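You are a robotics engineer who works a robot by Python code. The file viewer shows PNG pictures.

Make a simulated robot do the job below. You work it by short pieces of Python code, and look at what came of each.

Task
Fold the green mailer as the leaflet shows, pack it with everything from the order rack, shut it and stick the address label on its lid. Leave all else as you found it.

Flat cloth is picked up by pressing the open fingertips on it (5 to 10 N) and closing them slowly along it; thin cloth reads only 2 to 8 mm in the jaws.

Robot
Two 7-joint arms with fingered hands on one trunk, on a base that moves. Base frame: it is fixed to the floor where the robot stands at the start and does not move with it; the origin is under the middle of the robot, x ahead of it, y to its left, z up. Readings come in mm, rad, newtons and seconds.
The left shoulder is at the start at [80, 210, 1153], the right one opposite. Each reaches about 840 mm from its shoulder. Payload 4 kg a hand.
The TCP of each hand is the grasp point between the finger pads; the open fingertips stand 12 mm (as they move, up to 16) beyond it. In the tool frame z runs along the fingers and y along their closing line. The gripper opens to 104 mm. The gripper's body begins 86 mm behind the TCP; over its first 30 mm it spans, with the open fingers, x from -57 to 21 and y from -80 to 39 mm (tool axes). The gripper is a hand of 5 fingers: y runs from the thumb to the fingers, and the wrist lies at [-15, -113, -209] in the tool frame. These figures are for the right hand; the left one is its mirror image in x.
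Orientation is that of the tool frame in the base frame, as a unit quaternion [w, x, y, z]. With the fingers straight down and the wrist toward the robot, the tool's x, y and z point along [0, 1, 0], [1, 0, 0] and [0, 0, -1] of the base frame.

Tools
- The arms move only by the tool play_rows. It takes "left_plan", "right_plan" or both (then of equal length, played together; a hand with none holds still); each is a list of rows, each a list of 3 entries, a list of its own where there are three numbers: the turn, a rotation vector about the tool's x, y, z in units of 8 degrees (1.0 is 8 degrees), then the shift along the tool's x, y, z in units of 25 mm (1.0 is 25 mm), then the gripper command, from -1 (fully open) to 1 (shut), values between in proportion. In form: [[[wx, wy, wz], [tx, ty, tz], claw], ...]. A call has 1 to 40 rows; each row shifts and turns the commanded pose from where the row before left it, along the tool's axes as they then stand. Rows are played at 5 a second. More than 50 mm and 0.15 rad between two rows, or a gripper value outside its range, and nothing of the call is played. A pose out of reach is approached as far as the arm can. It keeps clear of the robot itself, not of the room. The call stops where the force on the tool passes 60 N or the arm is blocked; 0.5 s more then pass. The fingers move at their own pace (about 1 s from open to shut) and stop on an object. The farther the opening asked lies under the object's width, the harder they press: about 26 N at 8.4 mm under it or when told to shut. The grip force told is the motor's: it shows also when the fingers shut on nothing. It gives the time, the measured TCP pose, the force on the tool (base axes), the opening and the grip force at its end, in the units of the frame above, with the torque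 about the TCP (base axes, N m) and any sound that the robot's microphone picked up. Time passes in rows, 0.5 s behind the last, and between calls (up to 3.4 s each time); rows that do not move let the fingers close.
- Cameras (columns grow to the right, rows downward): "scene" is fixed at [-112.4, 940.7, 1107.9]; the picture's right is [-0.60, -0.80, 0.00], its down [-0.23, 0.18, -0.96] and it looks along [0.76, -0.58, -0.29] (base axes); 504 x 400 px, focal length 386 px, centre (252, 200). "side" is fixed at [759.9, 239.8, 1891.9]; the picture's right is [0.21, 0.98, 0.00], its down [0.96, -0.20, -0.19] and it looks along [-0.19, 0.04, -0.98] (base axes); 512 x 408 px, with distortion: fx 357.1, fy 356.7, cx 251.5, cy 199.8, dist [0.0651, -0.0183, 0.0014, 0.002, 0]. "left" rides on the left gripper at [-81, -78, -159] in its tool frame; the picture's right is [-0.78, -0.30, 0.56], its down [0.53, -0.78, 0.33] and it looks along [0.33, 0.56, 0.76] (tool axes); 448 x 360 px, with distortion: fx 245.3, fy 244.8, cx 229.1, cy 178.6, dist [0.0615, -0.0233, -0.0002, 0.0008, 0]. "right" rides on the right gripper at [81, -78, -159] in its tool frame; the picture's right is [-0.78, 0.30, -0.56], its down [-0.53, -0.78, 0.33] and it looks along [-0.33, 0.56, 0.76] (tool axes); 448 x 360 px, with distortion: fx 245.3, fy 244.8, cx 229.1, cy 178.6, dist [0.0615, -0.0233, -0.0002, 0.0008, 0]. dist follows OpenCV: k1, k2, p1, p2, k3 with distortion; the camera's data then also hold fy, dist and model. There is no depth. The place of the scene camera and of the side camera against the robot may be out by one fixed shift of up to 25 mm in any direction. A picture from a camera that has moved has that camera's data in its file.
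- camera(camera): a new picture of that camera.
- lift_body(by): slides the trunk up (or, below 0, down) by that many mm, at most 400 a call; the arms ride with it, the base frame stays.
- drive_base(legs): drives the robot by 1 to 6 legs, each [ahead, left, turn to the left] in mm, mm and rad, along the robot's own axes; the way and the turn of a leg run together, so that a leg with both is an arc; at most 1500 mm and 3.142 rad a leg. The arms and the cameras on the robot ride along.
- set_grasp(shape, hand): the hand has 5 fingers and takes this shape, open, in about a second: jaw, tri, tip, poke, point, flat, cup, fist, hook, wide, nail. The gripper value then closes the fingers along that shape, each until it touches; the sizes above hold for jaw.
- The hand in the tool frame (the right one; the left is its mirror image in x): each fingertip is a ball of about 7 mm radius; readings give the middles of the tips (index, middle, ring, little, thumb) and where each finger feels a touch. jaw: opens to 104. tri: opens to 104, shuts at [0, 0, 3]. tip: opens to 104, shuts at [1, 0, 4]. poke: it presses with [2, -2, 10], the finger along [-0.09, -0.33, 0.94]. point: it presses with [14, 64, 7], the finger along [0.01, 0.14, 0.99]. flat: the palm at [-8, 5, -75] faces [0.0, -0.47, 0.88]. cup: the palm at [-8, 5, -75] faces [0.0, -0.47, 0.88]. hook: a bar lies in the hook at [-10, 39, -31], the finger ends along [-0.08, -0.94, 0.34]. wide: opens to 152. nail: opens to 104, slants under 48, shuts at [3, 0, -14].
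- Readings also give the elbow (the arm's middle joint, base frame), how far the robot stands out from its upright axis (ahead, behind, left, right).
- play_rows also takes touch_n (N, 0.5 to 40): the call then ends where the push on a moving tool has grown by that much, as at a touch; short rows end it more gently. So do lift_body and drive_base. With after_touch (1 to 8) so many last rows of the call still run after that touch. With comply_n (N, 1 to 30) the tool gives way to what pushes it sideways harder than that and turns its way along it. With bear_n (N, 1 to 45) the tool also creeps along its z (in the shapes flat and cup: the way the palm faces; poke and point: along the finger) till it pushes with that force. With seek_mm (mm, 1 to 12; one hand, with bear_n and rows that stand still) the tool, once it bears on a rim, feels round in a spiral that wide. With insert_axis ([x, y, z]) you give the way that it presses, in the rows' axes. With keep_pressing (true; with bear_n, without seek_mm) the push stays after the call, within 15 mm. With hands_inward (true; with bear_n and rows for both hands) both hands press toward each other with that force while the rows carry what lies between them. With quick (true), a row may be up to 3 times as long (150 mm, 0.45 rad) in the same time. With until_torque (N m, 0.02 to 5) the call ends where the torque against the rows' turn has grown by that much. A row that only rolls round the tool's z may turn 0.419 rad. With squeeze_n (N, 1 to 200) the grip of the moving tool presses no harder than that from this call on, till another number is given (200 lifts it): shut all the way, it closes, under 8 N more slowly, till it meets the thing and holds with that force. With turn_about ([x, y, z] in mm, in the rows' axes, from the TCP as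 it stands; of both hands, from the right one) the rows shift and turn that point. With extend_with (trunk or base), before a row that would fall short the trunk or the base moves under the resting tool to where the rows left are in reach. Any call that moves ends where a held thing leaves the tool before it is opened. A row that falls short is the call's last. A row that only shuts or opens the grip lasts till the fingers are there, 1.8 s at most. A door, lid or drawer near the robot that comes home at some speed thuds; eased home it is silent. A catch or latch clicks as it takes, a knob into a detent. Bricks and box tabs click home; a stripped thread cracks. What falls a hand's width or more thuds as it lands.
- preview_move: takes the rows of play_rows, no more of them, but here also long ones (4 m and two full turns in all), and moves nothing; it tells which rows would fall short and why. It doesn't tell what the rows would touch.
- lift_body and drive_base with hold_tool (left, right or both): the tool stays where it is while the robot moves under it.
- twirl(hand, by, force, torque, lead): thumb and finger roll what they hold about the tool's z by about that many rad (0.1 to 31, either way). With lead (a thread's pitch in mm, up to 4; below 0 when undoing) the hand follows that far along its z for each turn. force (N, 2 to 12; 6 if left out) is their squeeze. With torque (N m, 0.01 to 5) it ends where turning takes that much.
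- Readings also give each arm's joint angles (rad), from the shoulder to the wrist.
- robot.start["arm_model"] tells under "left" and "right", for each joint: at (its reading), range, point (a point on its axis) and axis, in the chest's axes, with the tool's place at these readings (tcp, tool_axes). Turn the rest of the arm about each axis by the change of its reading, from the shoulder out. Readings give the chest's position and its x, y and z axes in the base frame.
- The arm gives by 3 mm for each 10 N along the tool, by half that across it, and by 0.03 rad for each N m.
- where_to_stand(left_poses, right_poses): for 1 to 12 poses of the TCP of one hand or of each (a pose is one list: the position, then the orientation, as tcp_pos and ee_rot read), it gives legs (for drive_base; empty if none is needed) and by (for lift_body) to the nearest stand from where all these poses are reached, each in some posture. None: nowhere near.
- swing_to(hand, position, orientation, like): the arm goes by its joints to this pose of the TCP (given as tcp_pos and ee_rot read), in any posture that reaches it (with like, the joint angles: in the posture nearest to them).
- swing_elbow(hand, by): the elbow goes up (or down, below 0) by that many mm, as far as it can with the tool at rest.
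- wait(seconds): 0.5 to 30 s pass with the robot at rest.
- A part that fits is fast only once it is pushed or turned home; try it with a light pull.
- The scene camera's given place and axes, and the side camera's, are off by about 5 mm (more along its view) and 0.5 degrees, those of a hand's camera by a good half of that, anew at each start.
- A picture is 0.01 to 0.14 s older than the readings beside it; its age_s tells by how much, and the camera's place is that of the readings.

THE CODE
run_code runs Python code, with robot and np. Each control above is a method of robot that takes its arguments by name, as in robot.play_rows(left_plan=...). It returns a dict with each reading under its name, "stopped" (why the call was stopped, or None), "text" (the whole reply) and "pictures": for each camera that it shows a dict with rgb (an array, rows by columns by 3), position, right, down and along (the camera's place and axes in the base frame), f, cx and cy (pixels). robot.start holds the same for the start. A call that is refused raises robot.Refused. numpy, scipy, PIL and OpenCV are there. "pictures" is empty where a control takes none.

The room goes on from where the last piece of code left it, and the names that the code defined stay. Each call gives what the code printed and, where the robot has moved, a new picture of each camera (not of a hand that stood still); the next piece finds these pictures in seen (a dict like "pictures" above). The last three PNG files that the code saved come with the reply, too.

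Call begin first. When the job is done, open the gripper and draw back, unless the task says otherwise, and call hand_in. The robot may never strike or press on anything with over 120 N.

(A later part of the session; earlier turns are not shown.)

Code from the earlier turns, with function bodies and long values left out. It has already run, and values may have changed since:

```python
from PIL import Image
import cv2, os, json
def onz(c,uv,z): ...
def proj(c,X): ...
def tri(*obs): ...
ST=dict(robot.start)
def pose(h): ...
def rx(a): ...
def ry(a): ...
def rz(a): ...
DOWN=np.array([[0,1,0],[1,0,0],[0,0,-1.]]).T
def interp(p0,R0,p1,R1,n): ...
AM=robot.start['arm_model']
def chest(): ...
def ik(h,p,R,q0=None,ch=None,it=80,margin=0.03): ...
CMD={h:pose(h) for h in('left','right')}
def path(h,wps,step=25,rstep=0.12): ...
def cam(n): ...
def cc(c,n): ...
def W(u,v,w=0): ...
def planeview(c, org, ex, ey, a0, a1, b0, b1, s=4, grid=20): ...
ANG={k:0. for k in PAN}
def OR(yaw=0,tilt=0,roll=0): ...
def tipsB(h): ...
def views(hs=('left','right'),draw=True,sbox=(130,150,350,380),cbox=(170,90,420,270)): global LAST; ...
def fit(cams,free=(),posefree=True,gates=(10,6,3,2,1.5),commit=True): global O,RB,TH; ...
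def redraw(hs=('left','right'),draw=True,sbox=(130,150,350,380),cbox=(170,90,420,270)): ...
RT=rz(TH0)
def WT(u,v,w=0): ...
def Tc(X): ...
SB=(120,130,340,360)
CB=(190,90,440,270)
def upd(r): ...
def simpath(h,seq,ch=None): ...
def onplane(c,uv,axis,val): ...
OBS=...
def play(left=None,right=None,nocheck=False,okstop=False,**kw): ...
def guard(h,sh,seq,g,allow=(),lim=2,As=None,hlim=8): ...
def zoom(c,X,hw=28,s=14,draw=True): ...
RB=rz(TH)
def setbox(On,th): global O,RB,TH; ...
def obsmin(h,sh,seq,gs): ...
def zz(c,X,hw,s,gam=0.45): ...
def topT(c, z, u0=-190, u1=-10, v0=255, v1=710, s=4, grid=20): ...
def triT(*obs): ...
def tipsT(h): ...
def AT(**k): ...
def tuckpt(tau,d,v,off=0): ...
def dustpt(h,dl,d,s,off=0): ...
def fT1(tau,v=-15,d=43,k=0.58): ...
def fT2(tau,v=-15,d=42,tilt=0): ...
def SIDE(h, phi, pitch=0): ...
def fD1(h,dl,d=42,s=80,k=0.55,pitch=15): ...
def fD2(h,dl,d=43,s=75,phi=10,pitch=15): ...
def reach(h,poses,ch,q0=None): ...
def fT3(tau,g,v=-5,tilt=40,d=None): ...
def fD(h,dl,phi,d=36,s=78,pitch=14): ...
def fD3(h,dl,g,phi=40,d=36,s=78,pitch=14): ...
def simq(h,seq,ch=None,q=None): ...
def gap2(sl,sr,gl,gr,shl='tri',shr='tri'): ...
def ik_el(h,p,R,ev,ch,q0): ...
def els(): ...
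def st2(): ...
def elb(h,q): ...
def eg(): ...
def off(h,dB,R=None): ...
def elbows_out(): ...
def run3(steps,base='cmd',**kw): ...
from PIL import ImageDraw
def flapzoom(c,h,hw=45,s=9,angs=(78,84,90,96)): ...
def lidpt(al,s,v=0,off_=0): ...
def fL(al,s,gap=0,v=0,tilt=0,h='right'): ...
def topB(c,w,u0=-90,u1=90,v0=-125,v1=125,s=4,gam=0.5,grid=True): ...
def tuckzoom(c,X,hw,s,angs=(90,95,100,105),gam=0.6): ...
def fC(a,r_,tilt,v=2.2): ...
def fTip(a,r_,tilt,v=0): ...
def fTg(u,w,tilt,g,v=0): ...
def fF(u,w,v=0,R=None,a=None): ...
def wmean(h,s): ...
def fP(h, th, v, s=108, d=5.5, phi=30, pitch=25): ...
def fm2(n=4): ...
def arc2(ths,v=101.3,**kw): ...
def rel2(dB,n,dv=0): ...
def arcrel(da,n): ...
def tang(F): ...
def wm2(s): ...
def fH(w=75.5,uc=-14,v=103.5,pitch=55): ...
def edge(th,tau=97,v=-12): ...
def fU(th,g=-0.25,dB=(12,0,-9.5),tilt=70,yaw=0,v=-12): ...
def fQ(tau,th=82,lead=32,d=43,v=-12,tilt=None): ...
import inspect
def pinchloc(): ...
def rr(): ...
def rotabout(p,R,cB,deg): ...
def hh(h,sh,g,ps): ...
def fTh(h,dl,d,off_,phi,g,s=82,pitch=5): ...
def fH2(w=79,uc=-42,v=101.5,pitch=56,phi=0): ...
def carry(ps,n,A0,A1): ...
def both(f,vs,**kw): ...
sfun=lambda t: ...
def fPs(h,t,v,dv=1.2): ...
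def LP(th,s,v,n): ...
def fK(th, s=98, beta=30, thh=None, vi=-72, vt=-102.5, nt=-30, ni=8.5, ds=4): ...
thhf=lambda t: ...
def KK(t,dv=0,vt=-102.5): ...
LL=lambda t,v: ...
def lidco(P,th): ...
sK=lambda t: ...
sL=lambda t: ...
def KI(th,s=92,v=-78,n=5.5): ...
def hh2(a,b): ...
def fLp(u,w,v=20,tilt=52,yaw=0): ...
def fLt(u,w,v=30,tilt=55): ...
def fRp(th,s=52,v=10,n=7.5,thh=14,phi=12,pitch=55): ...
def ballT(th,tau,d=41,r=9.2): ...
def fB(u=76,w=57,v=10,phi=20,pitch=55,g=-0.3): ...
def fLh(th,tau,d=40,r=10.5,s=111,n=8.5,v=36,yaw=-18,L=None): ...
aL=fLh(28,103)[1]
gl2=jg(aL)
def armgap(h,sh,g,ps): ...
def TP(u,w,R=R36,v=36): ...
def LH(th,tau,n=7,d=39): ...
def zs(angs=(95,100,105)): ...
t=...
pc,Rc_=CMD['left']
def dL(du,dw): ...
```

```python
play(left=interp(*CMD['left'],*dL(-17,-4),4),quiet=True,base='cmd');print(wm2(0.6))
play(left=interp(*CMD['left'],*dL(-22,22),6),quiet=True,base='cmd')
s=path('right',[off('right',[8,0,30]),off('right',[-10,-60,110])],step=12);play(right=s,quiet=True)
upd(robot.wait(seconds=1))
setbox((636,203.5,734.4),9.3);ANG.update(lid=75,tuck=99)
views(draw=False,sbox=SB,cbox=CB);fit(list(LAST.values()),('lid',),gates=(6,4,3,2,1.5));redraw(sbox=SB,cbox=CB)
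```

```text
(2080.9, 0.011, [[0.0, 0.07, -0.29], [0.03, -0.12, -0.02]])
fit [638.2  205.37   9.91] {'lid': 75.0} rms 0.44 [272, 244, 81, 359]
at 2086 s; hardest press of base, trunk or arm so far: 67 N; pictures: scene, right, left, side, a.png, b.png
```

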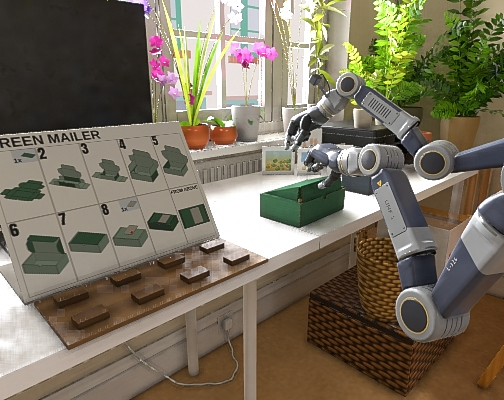

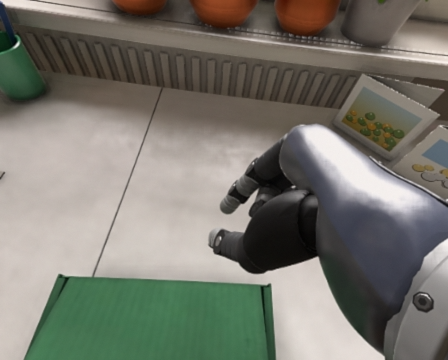

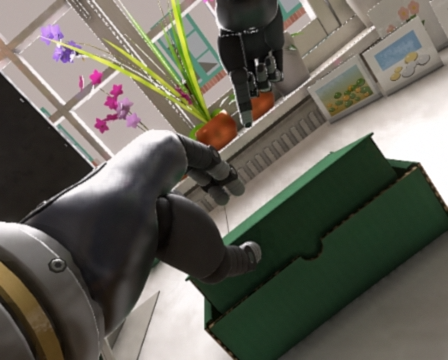

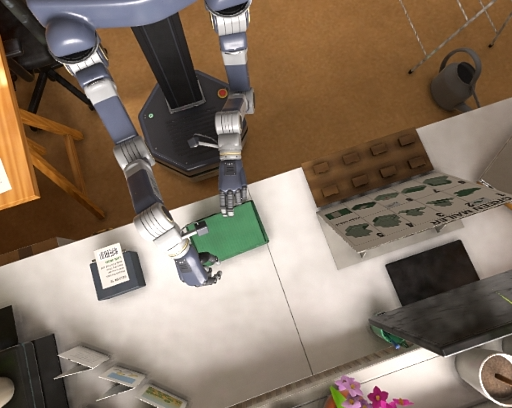

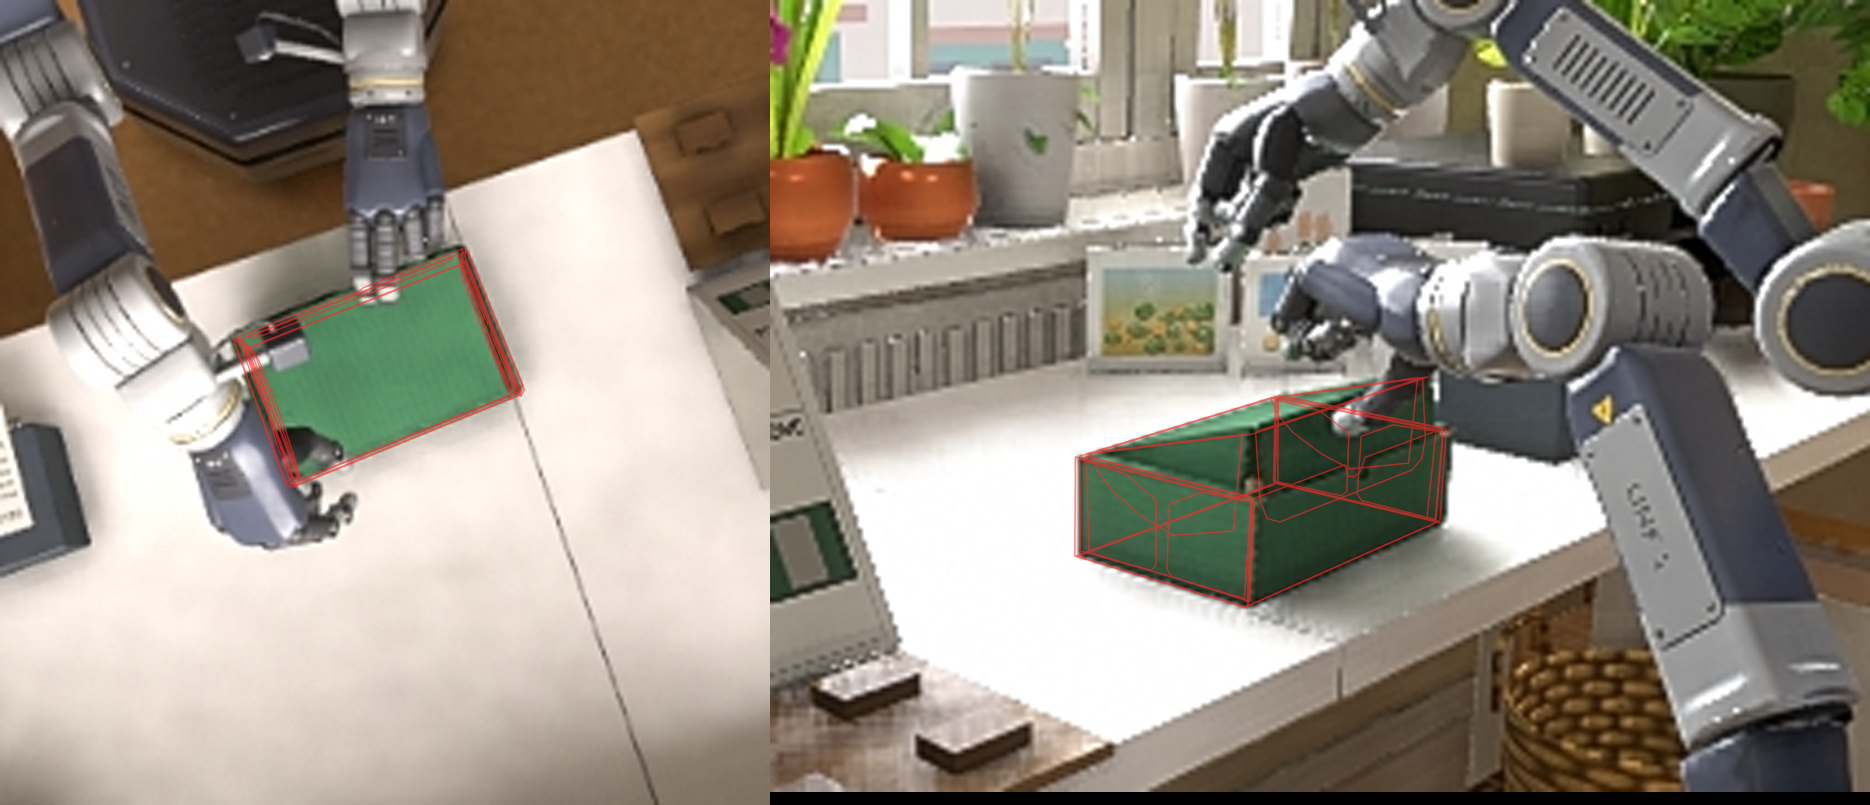

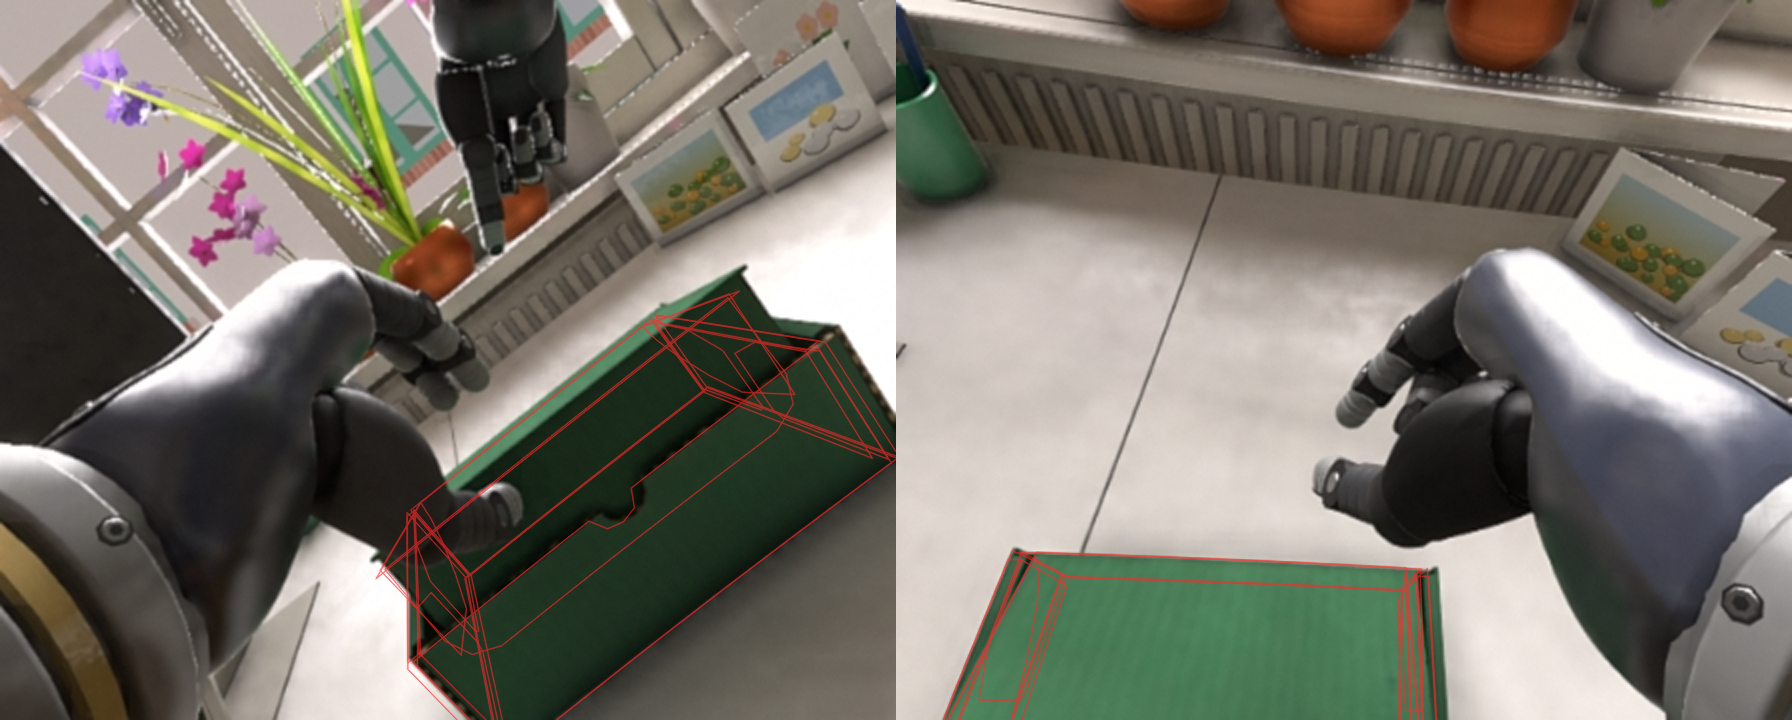

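```python
setbox((637,203.5,734.4),9.9);ANG['lid']=73.5
Rq=OR(-12,45)
def TP2(u,w,v=8): return (W(u,v,w)-Rq@[0,-aL,3.2],Rq)
s=path('left',[off('left',[0,0,20]),TP2(-42,122),TP2(-42,113)],step=8);guard('left','tri',s,gl2,lim=1);print(armgap('left','tri',gl2,s[-1]));play(left=s,quiet=True)
prev=113
for w in (100,90,82,78,75,72,70,68):
    play(left=[TP2(-42-(113-x)*0.08,x) for x in np.linspace(prev,w,max(2,int((prev-w)/3))+1)[1:]],quiet=True,base='cmd');prev=w
    r=upd(robot.wait(seconds=0.6));F=(np.array(r['left_mean force'])@RB).round(2);print(w,F,tipsB('left')[4].round(1),r.get('sound'),[l for l in r['text'].split('\n') if 'sound' in l or 'click' in l])
    if F[2]>8: break
ANG.update(lid=91.5,tuck=89)
views(draw=False,sbox=SB,cbox=CB);redraw(sbox=SB,cbox=CB,draw=False)
```

```text
clear left {('thumbtip', 'lid'): (4.9, 10), ('thumbtip', 'tuck'): (5.7, 10)}
  hands (71.1, 'f0', 'thumb', 8)
(np.float64(46.1), 'cam')
100 [ 1.35 -0.51  1.77] [-42.9   8.8 100.8] None []
90 [0.08 0.02 0.97] [-44.7   9.5  87.7] None []
82 [-0.38  0.24  1.79] [-44.2   9.9  83.3] None []
78 [0.04 0.39 1.51] [-43.8   9.1  77.4] None []
75 [ 0.69 -0.65  1.99] [-45.4   8.6  74.3] None []
72 [-1.41  0.17  4.53] [-44.7   7.6  74.2] None []
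70 [-2.66  0.3   5.84] [-44.8   9.2  74.3] None []
68 [-1.89 -0.1   8.1 ] [-45.    8.9  73.1] None []
at 2101 s; hardest press of base, trunk or arm so far: 67 N; pictures: scene, left, side, a.png, b.png
```

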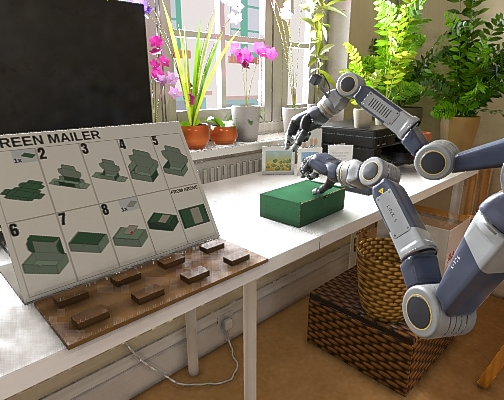

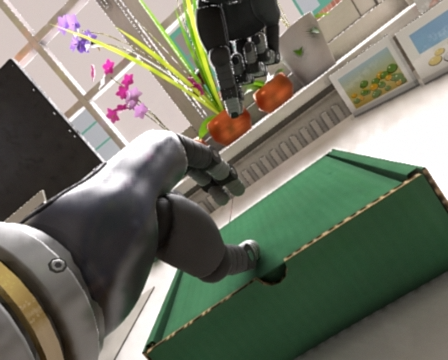

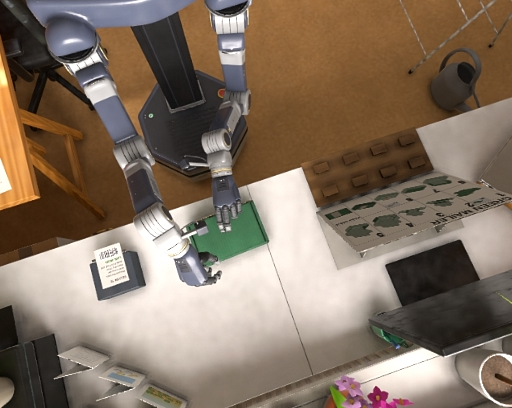

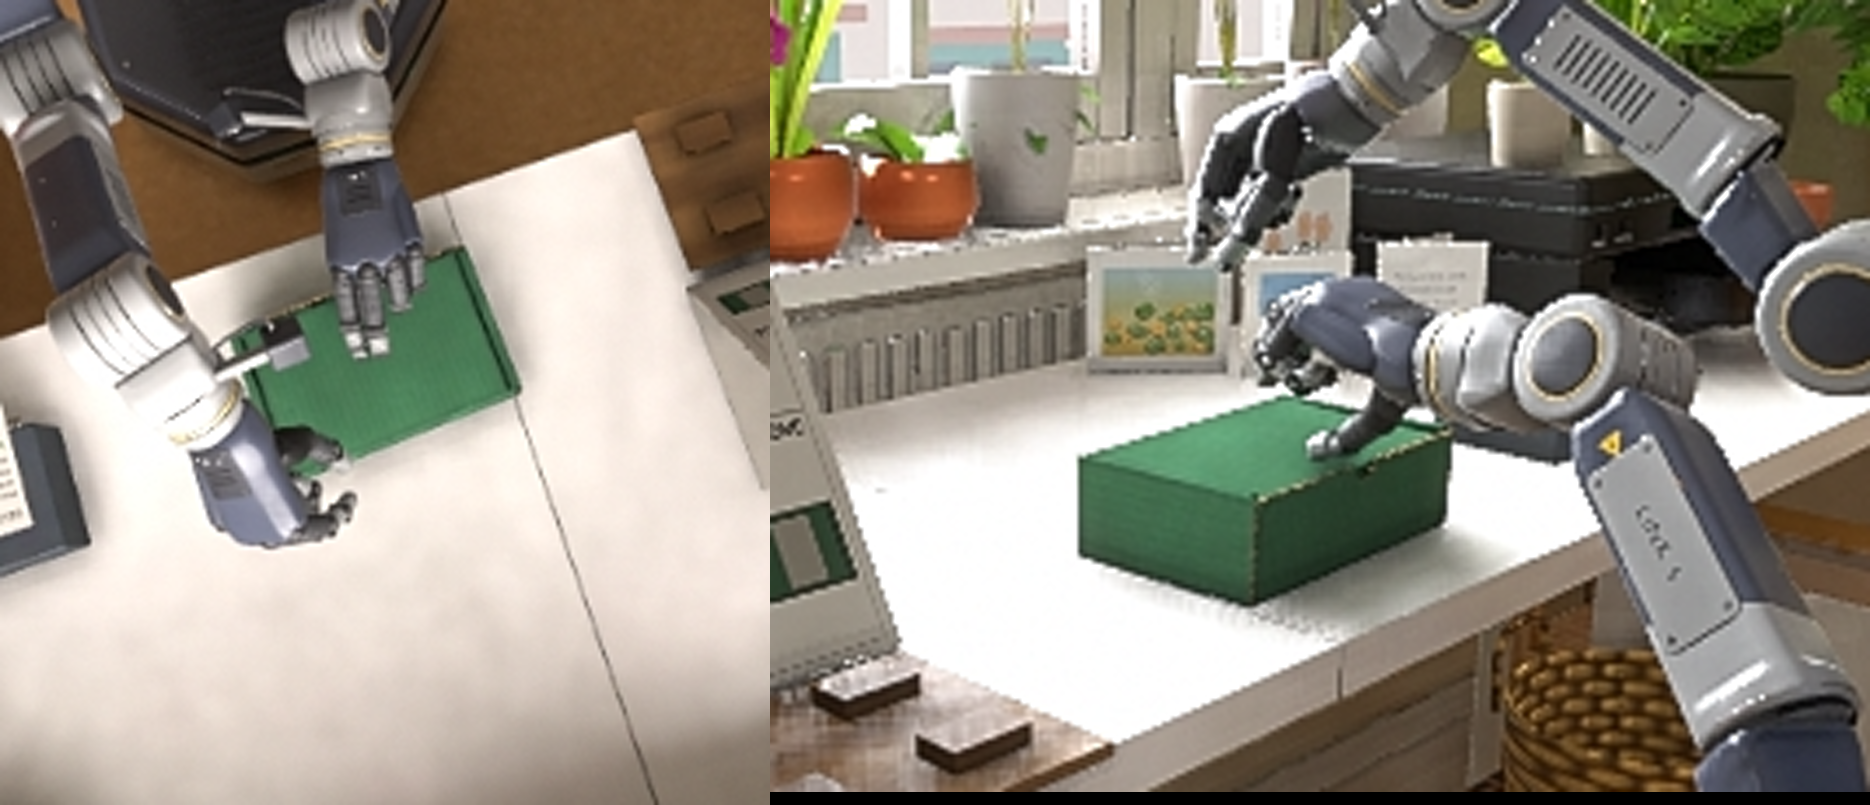

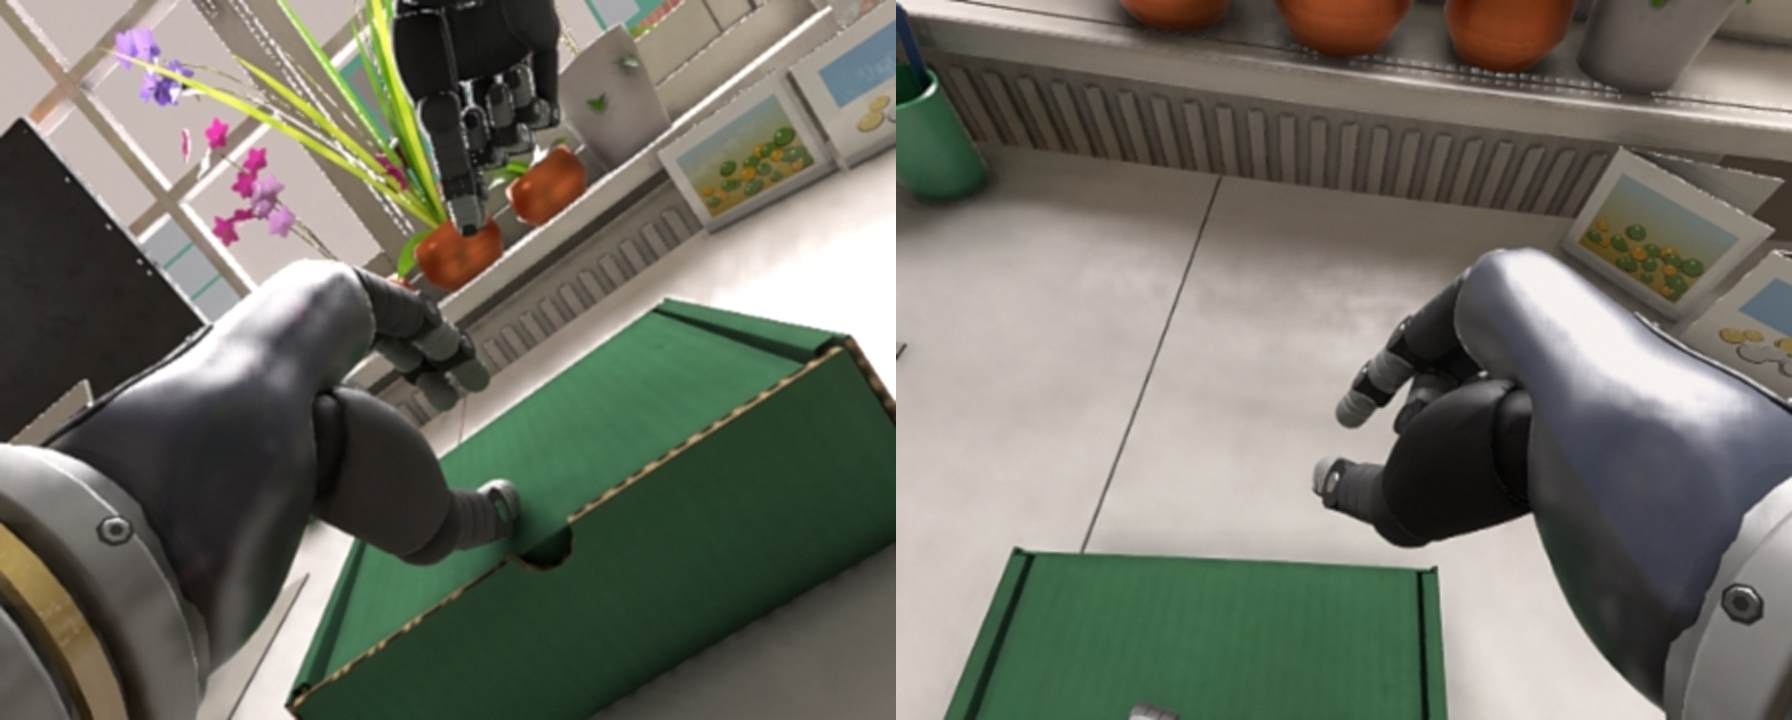

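```python
play(left=[TP2(-45.5,x) for x in (70,72,74,76,78,80,83,87,92,100,110)],quiet=True,base='cmd')
upd(robot.wait(seconds=5));print(ST.get('left_touch'))
views(draw=False,sbox=SB,cbox=CB);redraw(sbox=SB,cbox=CB,draw=False)
```

```text
None
at 2108 s; hardest press of base, trunk or arm so far: 67 N; pictures: scene, left, side, a.png, b.png
```

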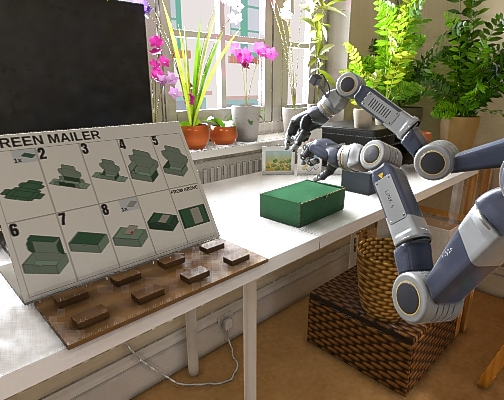

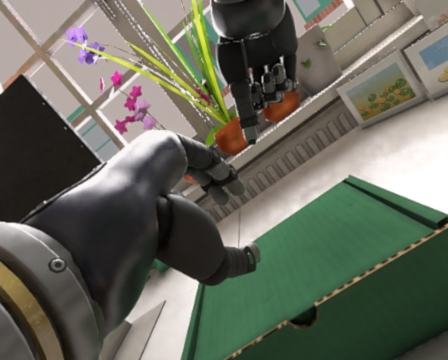

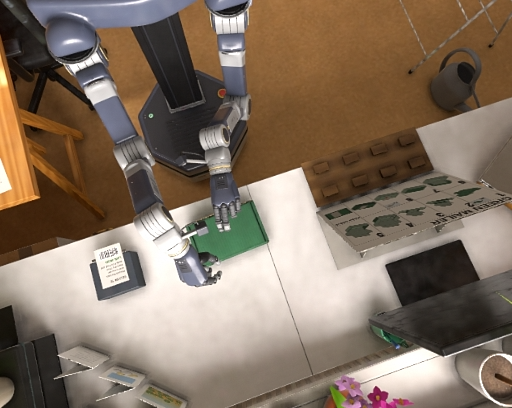

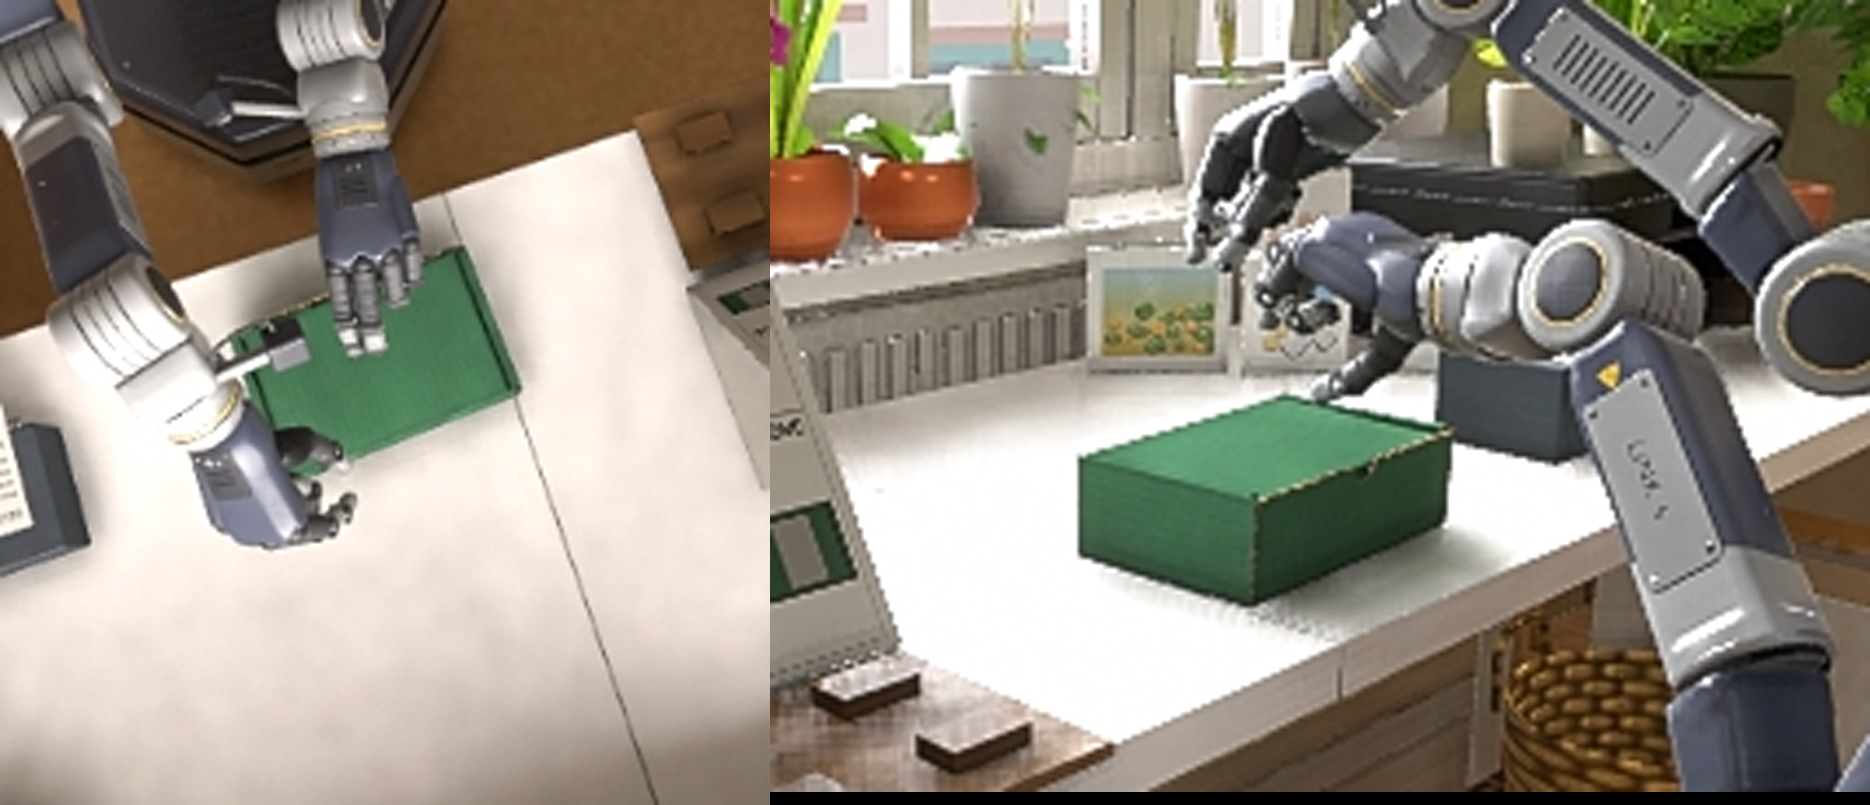

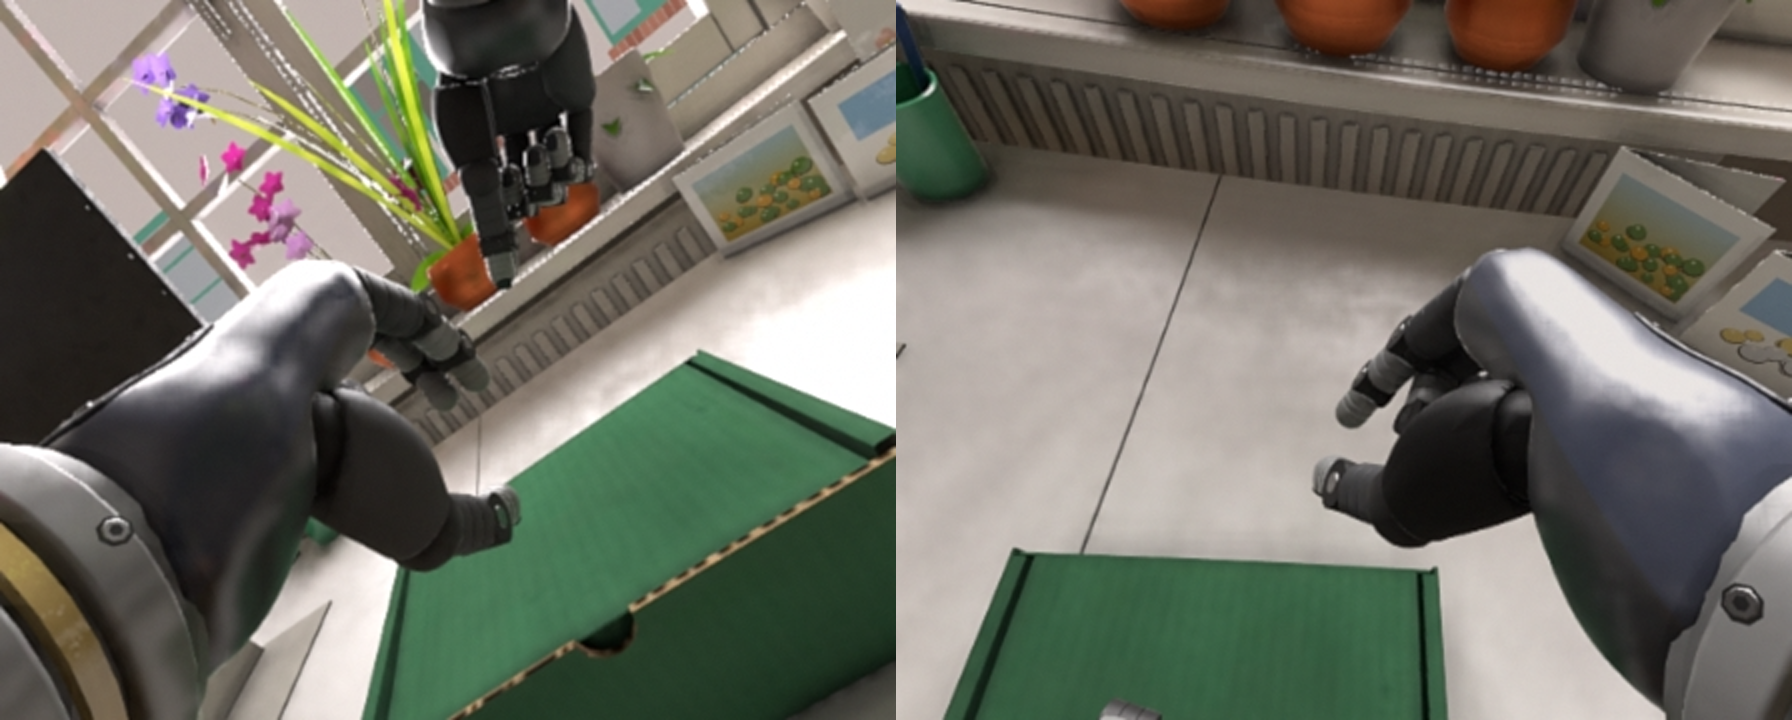

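```python
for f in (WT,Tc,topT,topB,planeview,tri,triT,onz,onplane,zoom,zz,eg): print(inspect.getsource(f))
print(OBS.keys());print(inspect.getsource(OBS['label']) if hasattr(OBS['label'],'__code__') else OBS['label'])
sl=path('left',[off('left',[-40,30,40]),(W(-110,120,170),OR(-25,40))],step=15);guard('left','tri',sl,gl2,lim=3);print(simpath('left',sl)[:3])
play(left=sl,quiet=True)
RT_=lambda yaw,tilt,roll=0: RT@rz(yaw)@DOWN@rx(-tilt)@ry(roll)
sr=path('right',[(WT(-60,-200,200),interp(*pose('right'),WT(-150,-365,170),RT_(0,35),2)[0][1]),(WT(-150,-365,170),RT_(0,35))],step=18,rstep=0.1)
guard('right','tip',sr,0.75,lim=5);print(simpath('right',sr)[:3],obsmin('right','tip',sr,[0.75]*len(sr)))
```

```text
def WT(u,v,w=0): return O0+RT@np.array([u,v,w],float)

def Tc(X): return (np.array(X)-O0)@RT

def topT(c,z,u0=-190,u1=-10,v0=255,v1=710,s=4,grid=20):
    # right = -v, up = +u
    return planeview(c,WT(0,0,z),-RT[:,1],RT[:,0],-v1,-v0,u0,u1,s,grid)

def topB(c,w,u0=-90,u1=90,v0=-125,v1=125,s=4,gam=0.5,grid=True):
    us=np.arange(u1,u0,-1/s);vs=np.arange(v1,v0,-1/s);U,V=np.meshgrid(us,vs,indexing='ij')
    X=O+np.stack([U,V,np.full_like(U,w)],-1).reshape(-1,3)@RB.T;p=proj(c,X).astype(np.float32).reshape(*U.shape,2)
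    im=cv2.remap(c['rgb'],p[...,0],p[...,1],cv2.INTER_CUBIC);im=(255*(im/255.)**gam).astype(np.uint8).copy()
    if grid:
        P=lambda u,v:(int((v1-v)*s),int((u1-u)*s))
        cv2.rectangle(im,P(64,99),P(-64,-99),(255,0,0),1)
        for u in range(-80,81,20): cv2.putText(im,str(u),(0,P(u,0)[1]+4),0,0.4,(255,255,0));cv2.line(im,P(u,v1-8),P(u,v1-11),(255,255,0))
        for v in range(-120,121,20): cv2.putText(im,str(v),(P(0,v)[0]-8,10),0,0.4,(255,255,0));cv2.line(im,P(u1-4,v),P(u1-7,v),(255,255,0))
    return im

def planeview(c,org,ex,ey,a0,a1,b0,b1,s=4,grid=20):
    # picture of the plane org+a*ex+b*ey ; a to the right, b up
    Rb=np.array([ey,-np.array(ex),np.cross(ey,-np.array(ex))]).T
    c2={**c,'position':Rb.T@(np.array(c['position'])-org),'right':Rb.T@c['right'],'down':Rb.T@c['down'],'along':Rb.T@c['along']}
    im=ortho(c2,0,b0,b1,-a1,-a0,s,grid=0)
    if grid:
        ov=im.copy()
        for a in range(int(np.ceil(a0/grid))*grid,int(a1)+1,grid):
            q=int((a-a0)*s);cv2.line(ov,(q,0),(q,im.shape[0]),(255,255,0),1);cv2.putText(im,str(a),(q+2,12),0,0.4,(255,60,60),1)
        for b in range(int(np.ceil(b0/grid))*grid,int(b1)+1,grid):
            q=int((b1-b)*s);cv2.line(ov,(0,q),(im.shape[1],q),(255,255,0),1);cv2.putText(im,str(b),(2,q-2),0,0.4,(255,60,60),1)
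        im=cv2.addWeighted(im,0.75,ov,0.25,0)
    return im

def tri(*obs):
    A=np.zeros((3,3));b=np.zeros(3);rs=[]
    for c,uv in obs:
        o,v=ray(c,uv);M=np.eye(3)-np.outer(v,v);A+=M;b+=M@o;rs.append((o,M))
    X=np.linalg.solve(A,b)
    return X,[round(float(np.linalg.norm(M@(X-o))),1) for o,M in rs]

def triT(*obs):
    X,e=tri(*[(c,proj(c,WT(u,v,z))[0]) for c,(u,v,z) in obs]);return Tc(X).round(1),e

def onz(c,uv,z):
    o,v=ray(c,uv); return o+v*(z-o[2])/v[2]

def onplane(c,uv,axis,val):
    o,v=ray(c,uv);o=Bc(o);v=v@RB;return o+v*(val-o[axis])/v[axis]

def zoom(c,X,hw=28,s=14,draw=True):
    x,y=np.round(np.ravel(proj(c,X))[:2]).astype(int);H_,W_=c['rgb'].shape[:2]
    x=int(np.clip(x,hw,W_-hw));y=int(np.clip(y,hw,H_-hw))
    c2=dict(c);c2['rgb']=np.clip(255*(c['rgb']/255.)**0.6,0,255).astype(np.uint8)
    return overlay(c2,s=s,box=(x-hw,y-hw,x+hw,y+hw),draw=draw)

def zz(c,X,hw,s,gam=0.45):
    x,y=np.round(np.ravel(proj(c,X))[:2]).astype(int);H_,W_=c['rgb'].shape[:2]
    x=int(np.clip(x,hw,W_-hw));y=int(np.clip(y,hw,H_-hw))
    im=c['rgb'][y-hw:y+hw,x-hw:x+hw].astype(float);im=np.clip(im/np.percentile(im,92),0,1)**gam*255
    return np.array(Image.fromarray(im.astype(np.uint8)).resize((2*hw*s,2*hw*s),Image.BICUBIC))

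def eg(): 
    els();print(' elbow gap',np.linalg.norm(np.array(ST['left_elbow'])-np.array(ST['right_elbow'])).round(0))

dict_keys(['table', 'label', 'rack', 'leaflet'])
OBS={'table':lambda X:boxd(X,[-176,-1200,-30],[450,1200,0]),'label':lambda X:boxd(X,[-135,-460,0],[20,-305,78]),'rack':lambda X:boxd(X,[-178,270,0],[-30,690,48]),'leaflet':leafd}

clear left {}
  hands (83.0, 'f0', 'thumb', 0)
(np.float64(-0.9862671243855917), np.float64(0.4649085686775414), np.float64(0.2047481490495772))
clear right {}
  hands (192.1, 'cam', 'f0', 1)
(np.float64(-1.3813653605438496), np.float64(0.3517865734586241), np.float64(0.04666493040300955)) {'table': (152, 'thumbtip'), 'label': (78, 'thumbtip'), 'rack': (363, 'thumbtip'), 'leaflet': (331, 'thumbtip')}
at 2111 s; hardest press of base, trunk or arm so far: 67 N; pictures: scene, left, side
```

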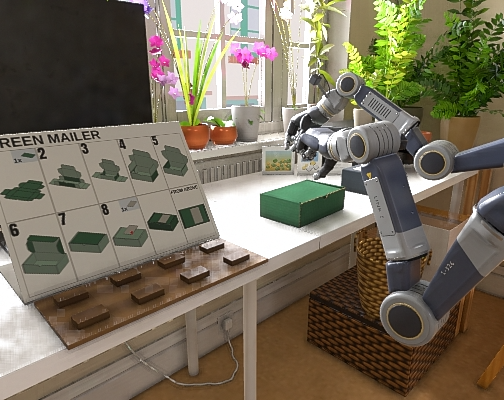

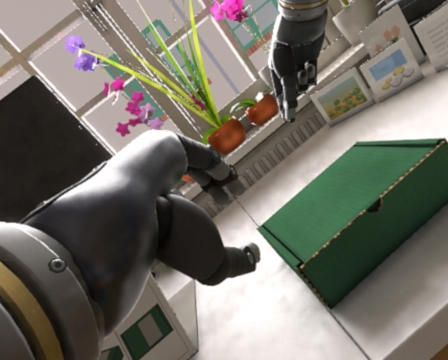

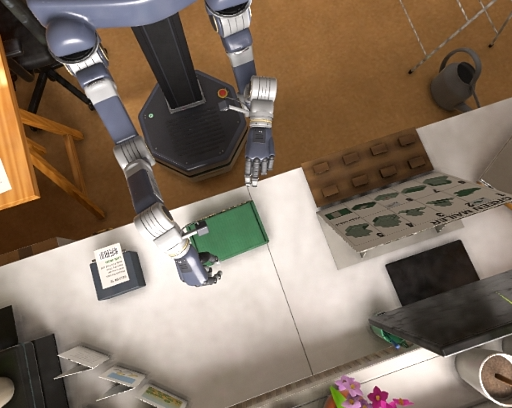

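```python
play(right=sr,quiet=True);eg()
CS={n:cc(cam(n),n) for n in('side','scene','left','right')}
a=topT(CS['side'],70,-160,60,-470,-270,s=4);b=cv2.resize(CS['right']['rgb'],None,fx=2.44,fy=2.44,interpolation=cv2.INTER_CUBIC)
H=max(a.shape[0],b.shape[0]);pad=lambda x:np.pad(x,((0,H-x.shape[0]),(0,0),(0,0)))
Image.fromarray(np.hstack([pad(a),pad(b)])).save('a.png')
im=CS['scene']['rgb'];Image.fromarray(np.hstack([cv2.resize(im[180:260,100:215],None,fx=8,fy=8,interpolation=cv2.INTER_CUBIC),cv2.resize(im[140:220,325:410],None,fx=8,fy=8,interpolation=cv2.INTER_CUBIC)])).save('b.png')
```

```text
elbows [[226.0, 230.0, -260.0], [236.0, -293.0, -242.0]] j6 -1.367 -1.51
 elbow gap 524.0
at 2116 s; hardest press of base, trunk or arm so far: 67 N; pictures: scene, right, side, a.png, b.png
```

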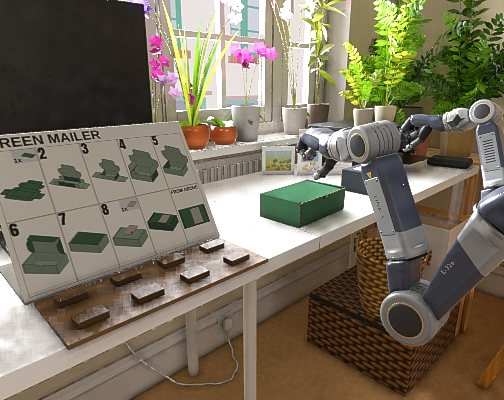

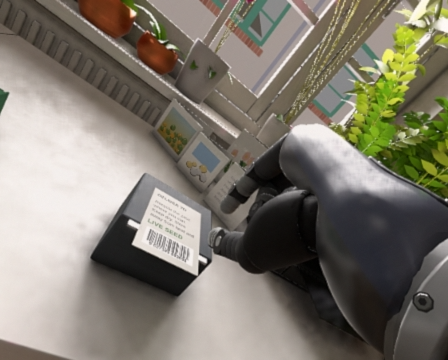

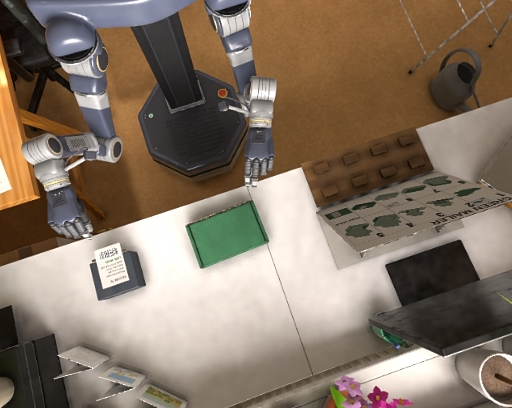

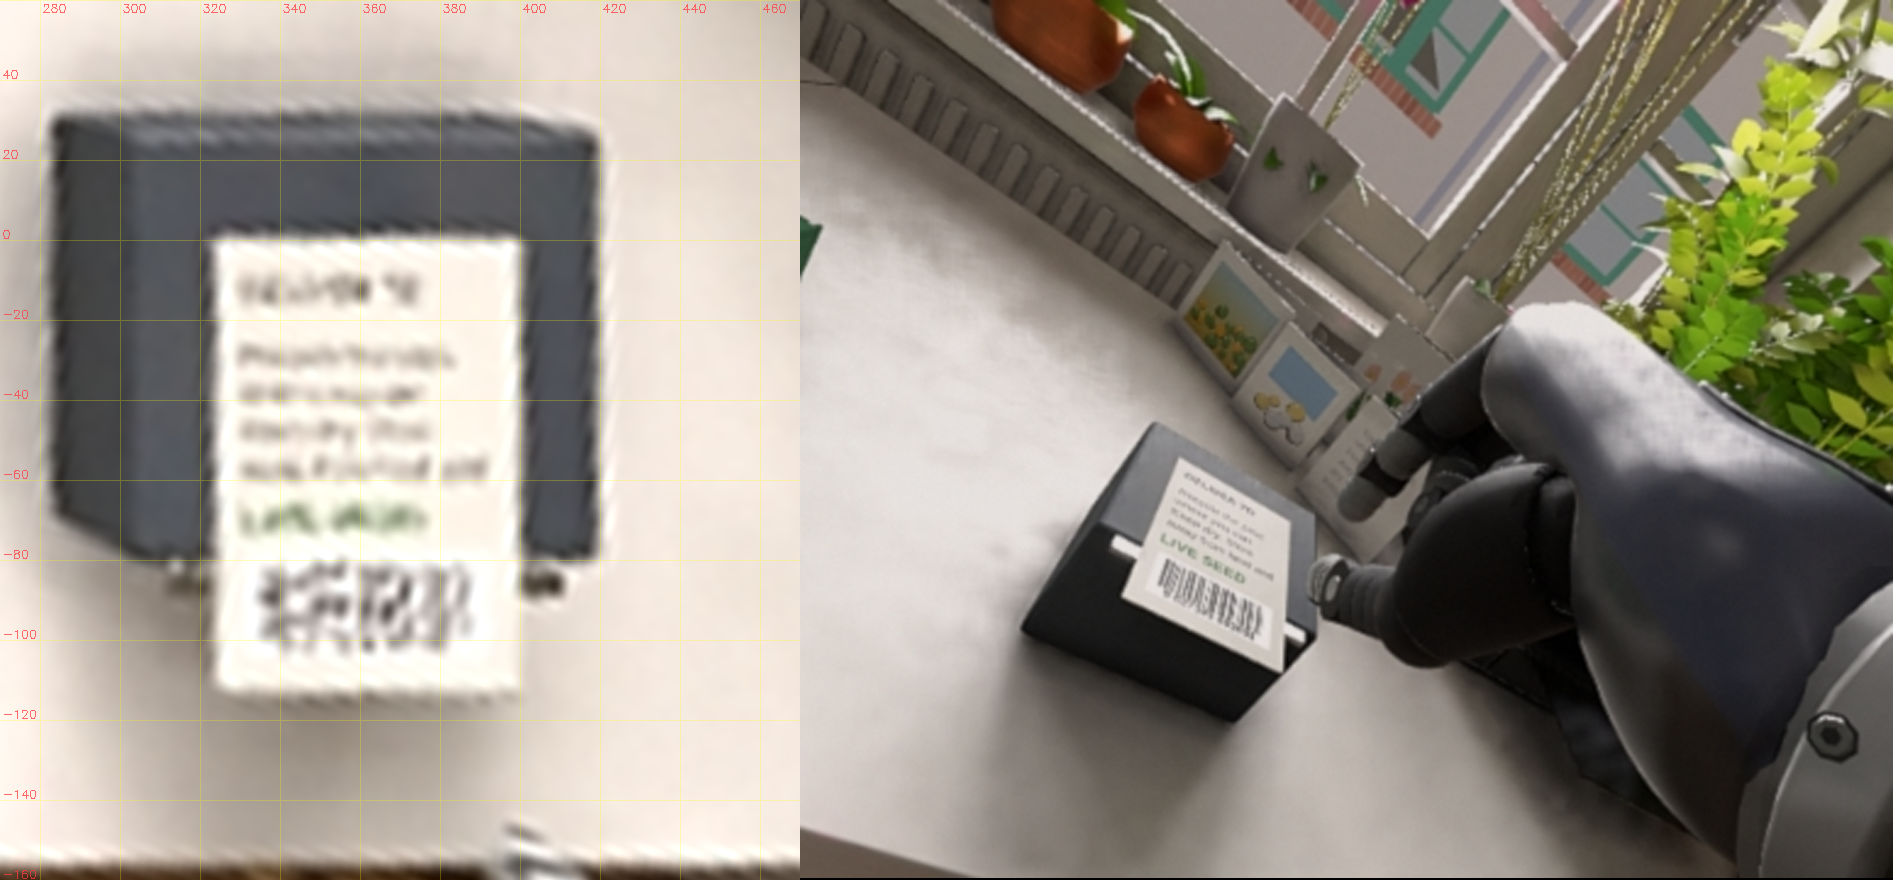

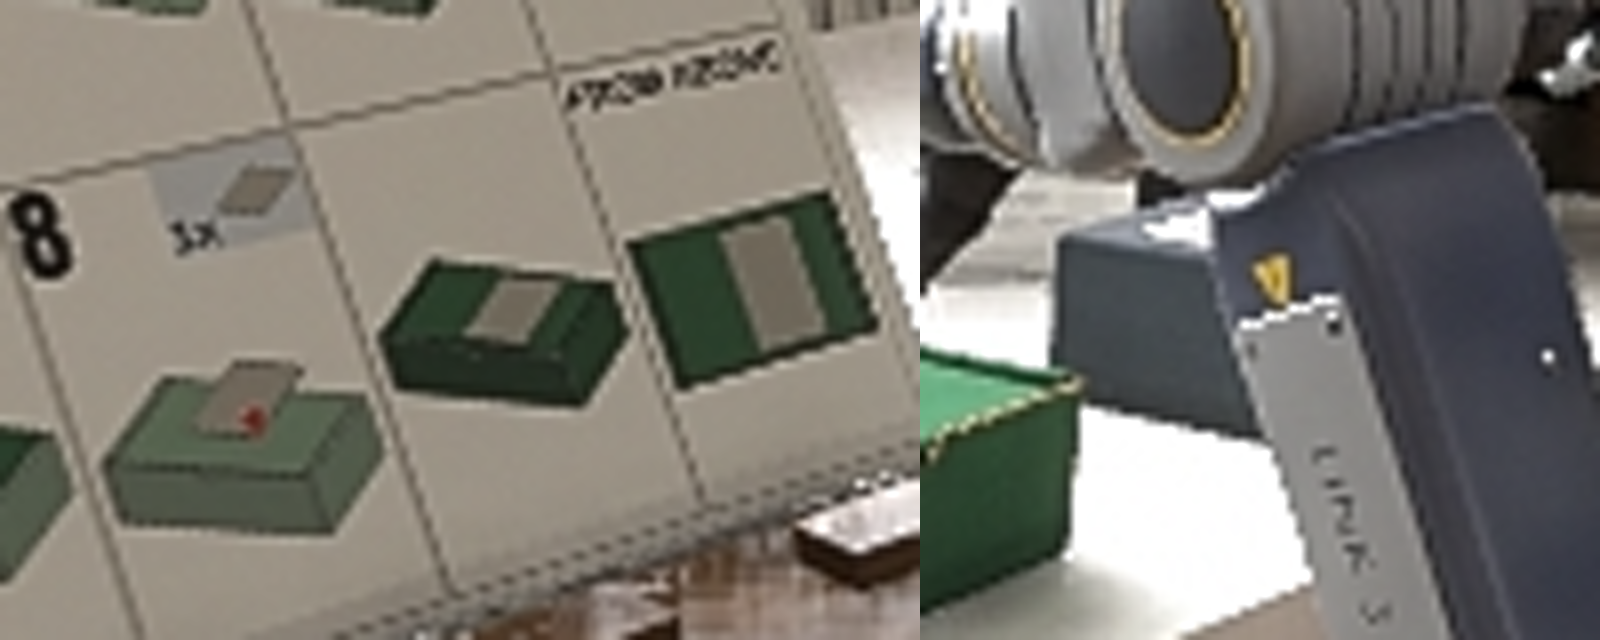

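```python
c1=CS['right']
sr=path('right',[(WT(-190,-385,105),RT_(0,52))],step=14,rstep=0.08);print(simpath('right',sr)[:3],obsmin('right','tip',sr,[0.75]*len(sr)))
play(right=sr,quiet=True);eg()
c2=cc(cam('right'),'right')
def crop(c,X,hw,s,gam=0.8):
    px=proj(c,X)[0];H_,W_=c['rgb'].shape[:2];x0=int(np.clip(px[0]-hw,0,W_-2*hw));y0=int(np.clip(px[1]-hw,0,H_-2*hw))
    im=Image.fromarray((255*(c['rgb']/255.)**gam).astype(np.uint8)).crop((x0,y0,x0+2*hw,y0+2*hw)).resize((2*hw*s,2*hw*s),Image.BICUBIC);d=ImageDraw.Draw(im)
    for x in range((x0//10+1)*10,x0+2*hw,10): d.line([((x-x0+.5)*s,0),((x-x0+.5)*s,6)],fill='red');d.text(((x-x0+.5)*s+2,6),str(x),fill='red')
    for y in range((y0//10+1)*10,y0+2*hw,10): d.line([(0,(y-y0+.5)*s),(6,(y-y0+.5)*s)],fill='red');d.text((8,(y-y0+.5)*s-5),str(y),fill='red')
    print('crop origin',x0,y0,'scale',s);return np.array(im)
Image.fromarray(np.hstack([crop(c1,WT(-65,-362,70),64,7),crop(c2,WT(-65,-362,70),64,7)])).save('a.png')
ch0=chest()
for dz in (0,-80,-160):
    ch=(ch0[0]+[0,0,dz],ch0[1])
    for tilt in (65,75,85):
        out=[]
        for P_ in (WT(-102,-362,70),WT(-230,-362,90),W(-48,0,92)):
            q,e1,e2=ik('right',P_,RT_(0,tilt),ch=ch,it=200);out.append((round(q[5],2),round(q[1],2),round(q[3],2),round(e1+e2,1)))
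        print(dz,tilt,[tuple(float(x) for x in o) for o in out])
print(AM['right']['range'])
```

```text
(np.float64(-0.9837680209582256), np.float64(0.4675035940030794), np.float64(0.036928032808573055)) {'table': (87, 'thumbtip'), 'label': (48, 'tip0'), 'rack': (580, 'cam'), 'leaflet': (633, 'cam')}
elbows [[227.0, 230.0, -260.0], [107.0, -220.0, -299.0]] j6 -1.367 -0.979
 elbow gap 467.0
crop origin 102 170 scale 7
crop origin 105 132 scale 7
0 65 [(-0.48, 0.17, 1.73, 0.0), (-0.72, -0.17, 2.11, 0.1), (-0.72, 0.37, 1.6, 0.0)]
0 75 [(-0.5, 0.14, 1.62, 0.0), (-0.7, -0.21, 2.0, 0.0), (-0.84, 0.43, 1.5, 0.1)]
0 85 [(-0.67, 0.15, 1.47, 0.0), (-0.8, -0.21, 1.86, 0.1), (1.01, 0.51, 1.36, 0.0)]
-80 65 [(-0.61, 0.31, 1.87, 0.1), (-0.87, 0.05, 2.26, 0.0), (-0.77, 0.5, 1.71, 0.0)]
-80 75 [(-0.44, 0.24, 1.79, 0.1), (-0.68, -0.06, 2.18, 0.0), (-0.62, 0.43, 1.64, 0.0)]
-80 85 [(-0.49, 0.22, 1.67, 0.1), (-0.64, -0.11, 2.07, 0.0), (-0.58, 0.39, 1.54, 0.0)]
-160 65 [(-0.8, 0.53, 1.93, 0.0), (-1.13, 0.4, 2.32, 0.0), (-0.91, 0.7, 1.75, 0.0)]
-160 75 [(-0.55, 0.42, 1.89, 0.1), (-0.83, 0.22, 2.29, 0.0), (-0.66, 0.6, 1.72, 0.0)]
-160 85 [(-0.39, 0.36, 1.8, 0.0), (-0.61, 0.1, 2.21, 0.0), (-0.46, 0.53, 1.65, 0.2)]
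[[-1.8675, 1.8675], [-1.15192, 2.16421], [-2.56563, 2.56563], [0.03491, 2.56563], [-2.86234, 2.86234], [-2.00713, 2.00713], [-3.00197, 3.00197]]
at 2118 s; hardest press of base, trunk or arm so far: 67 N; pictures: scene, right, side, a.png
```

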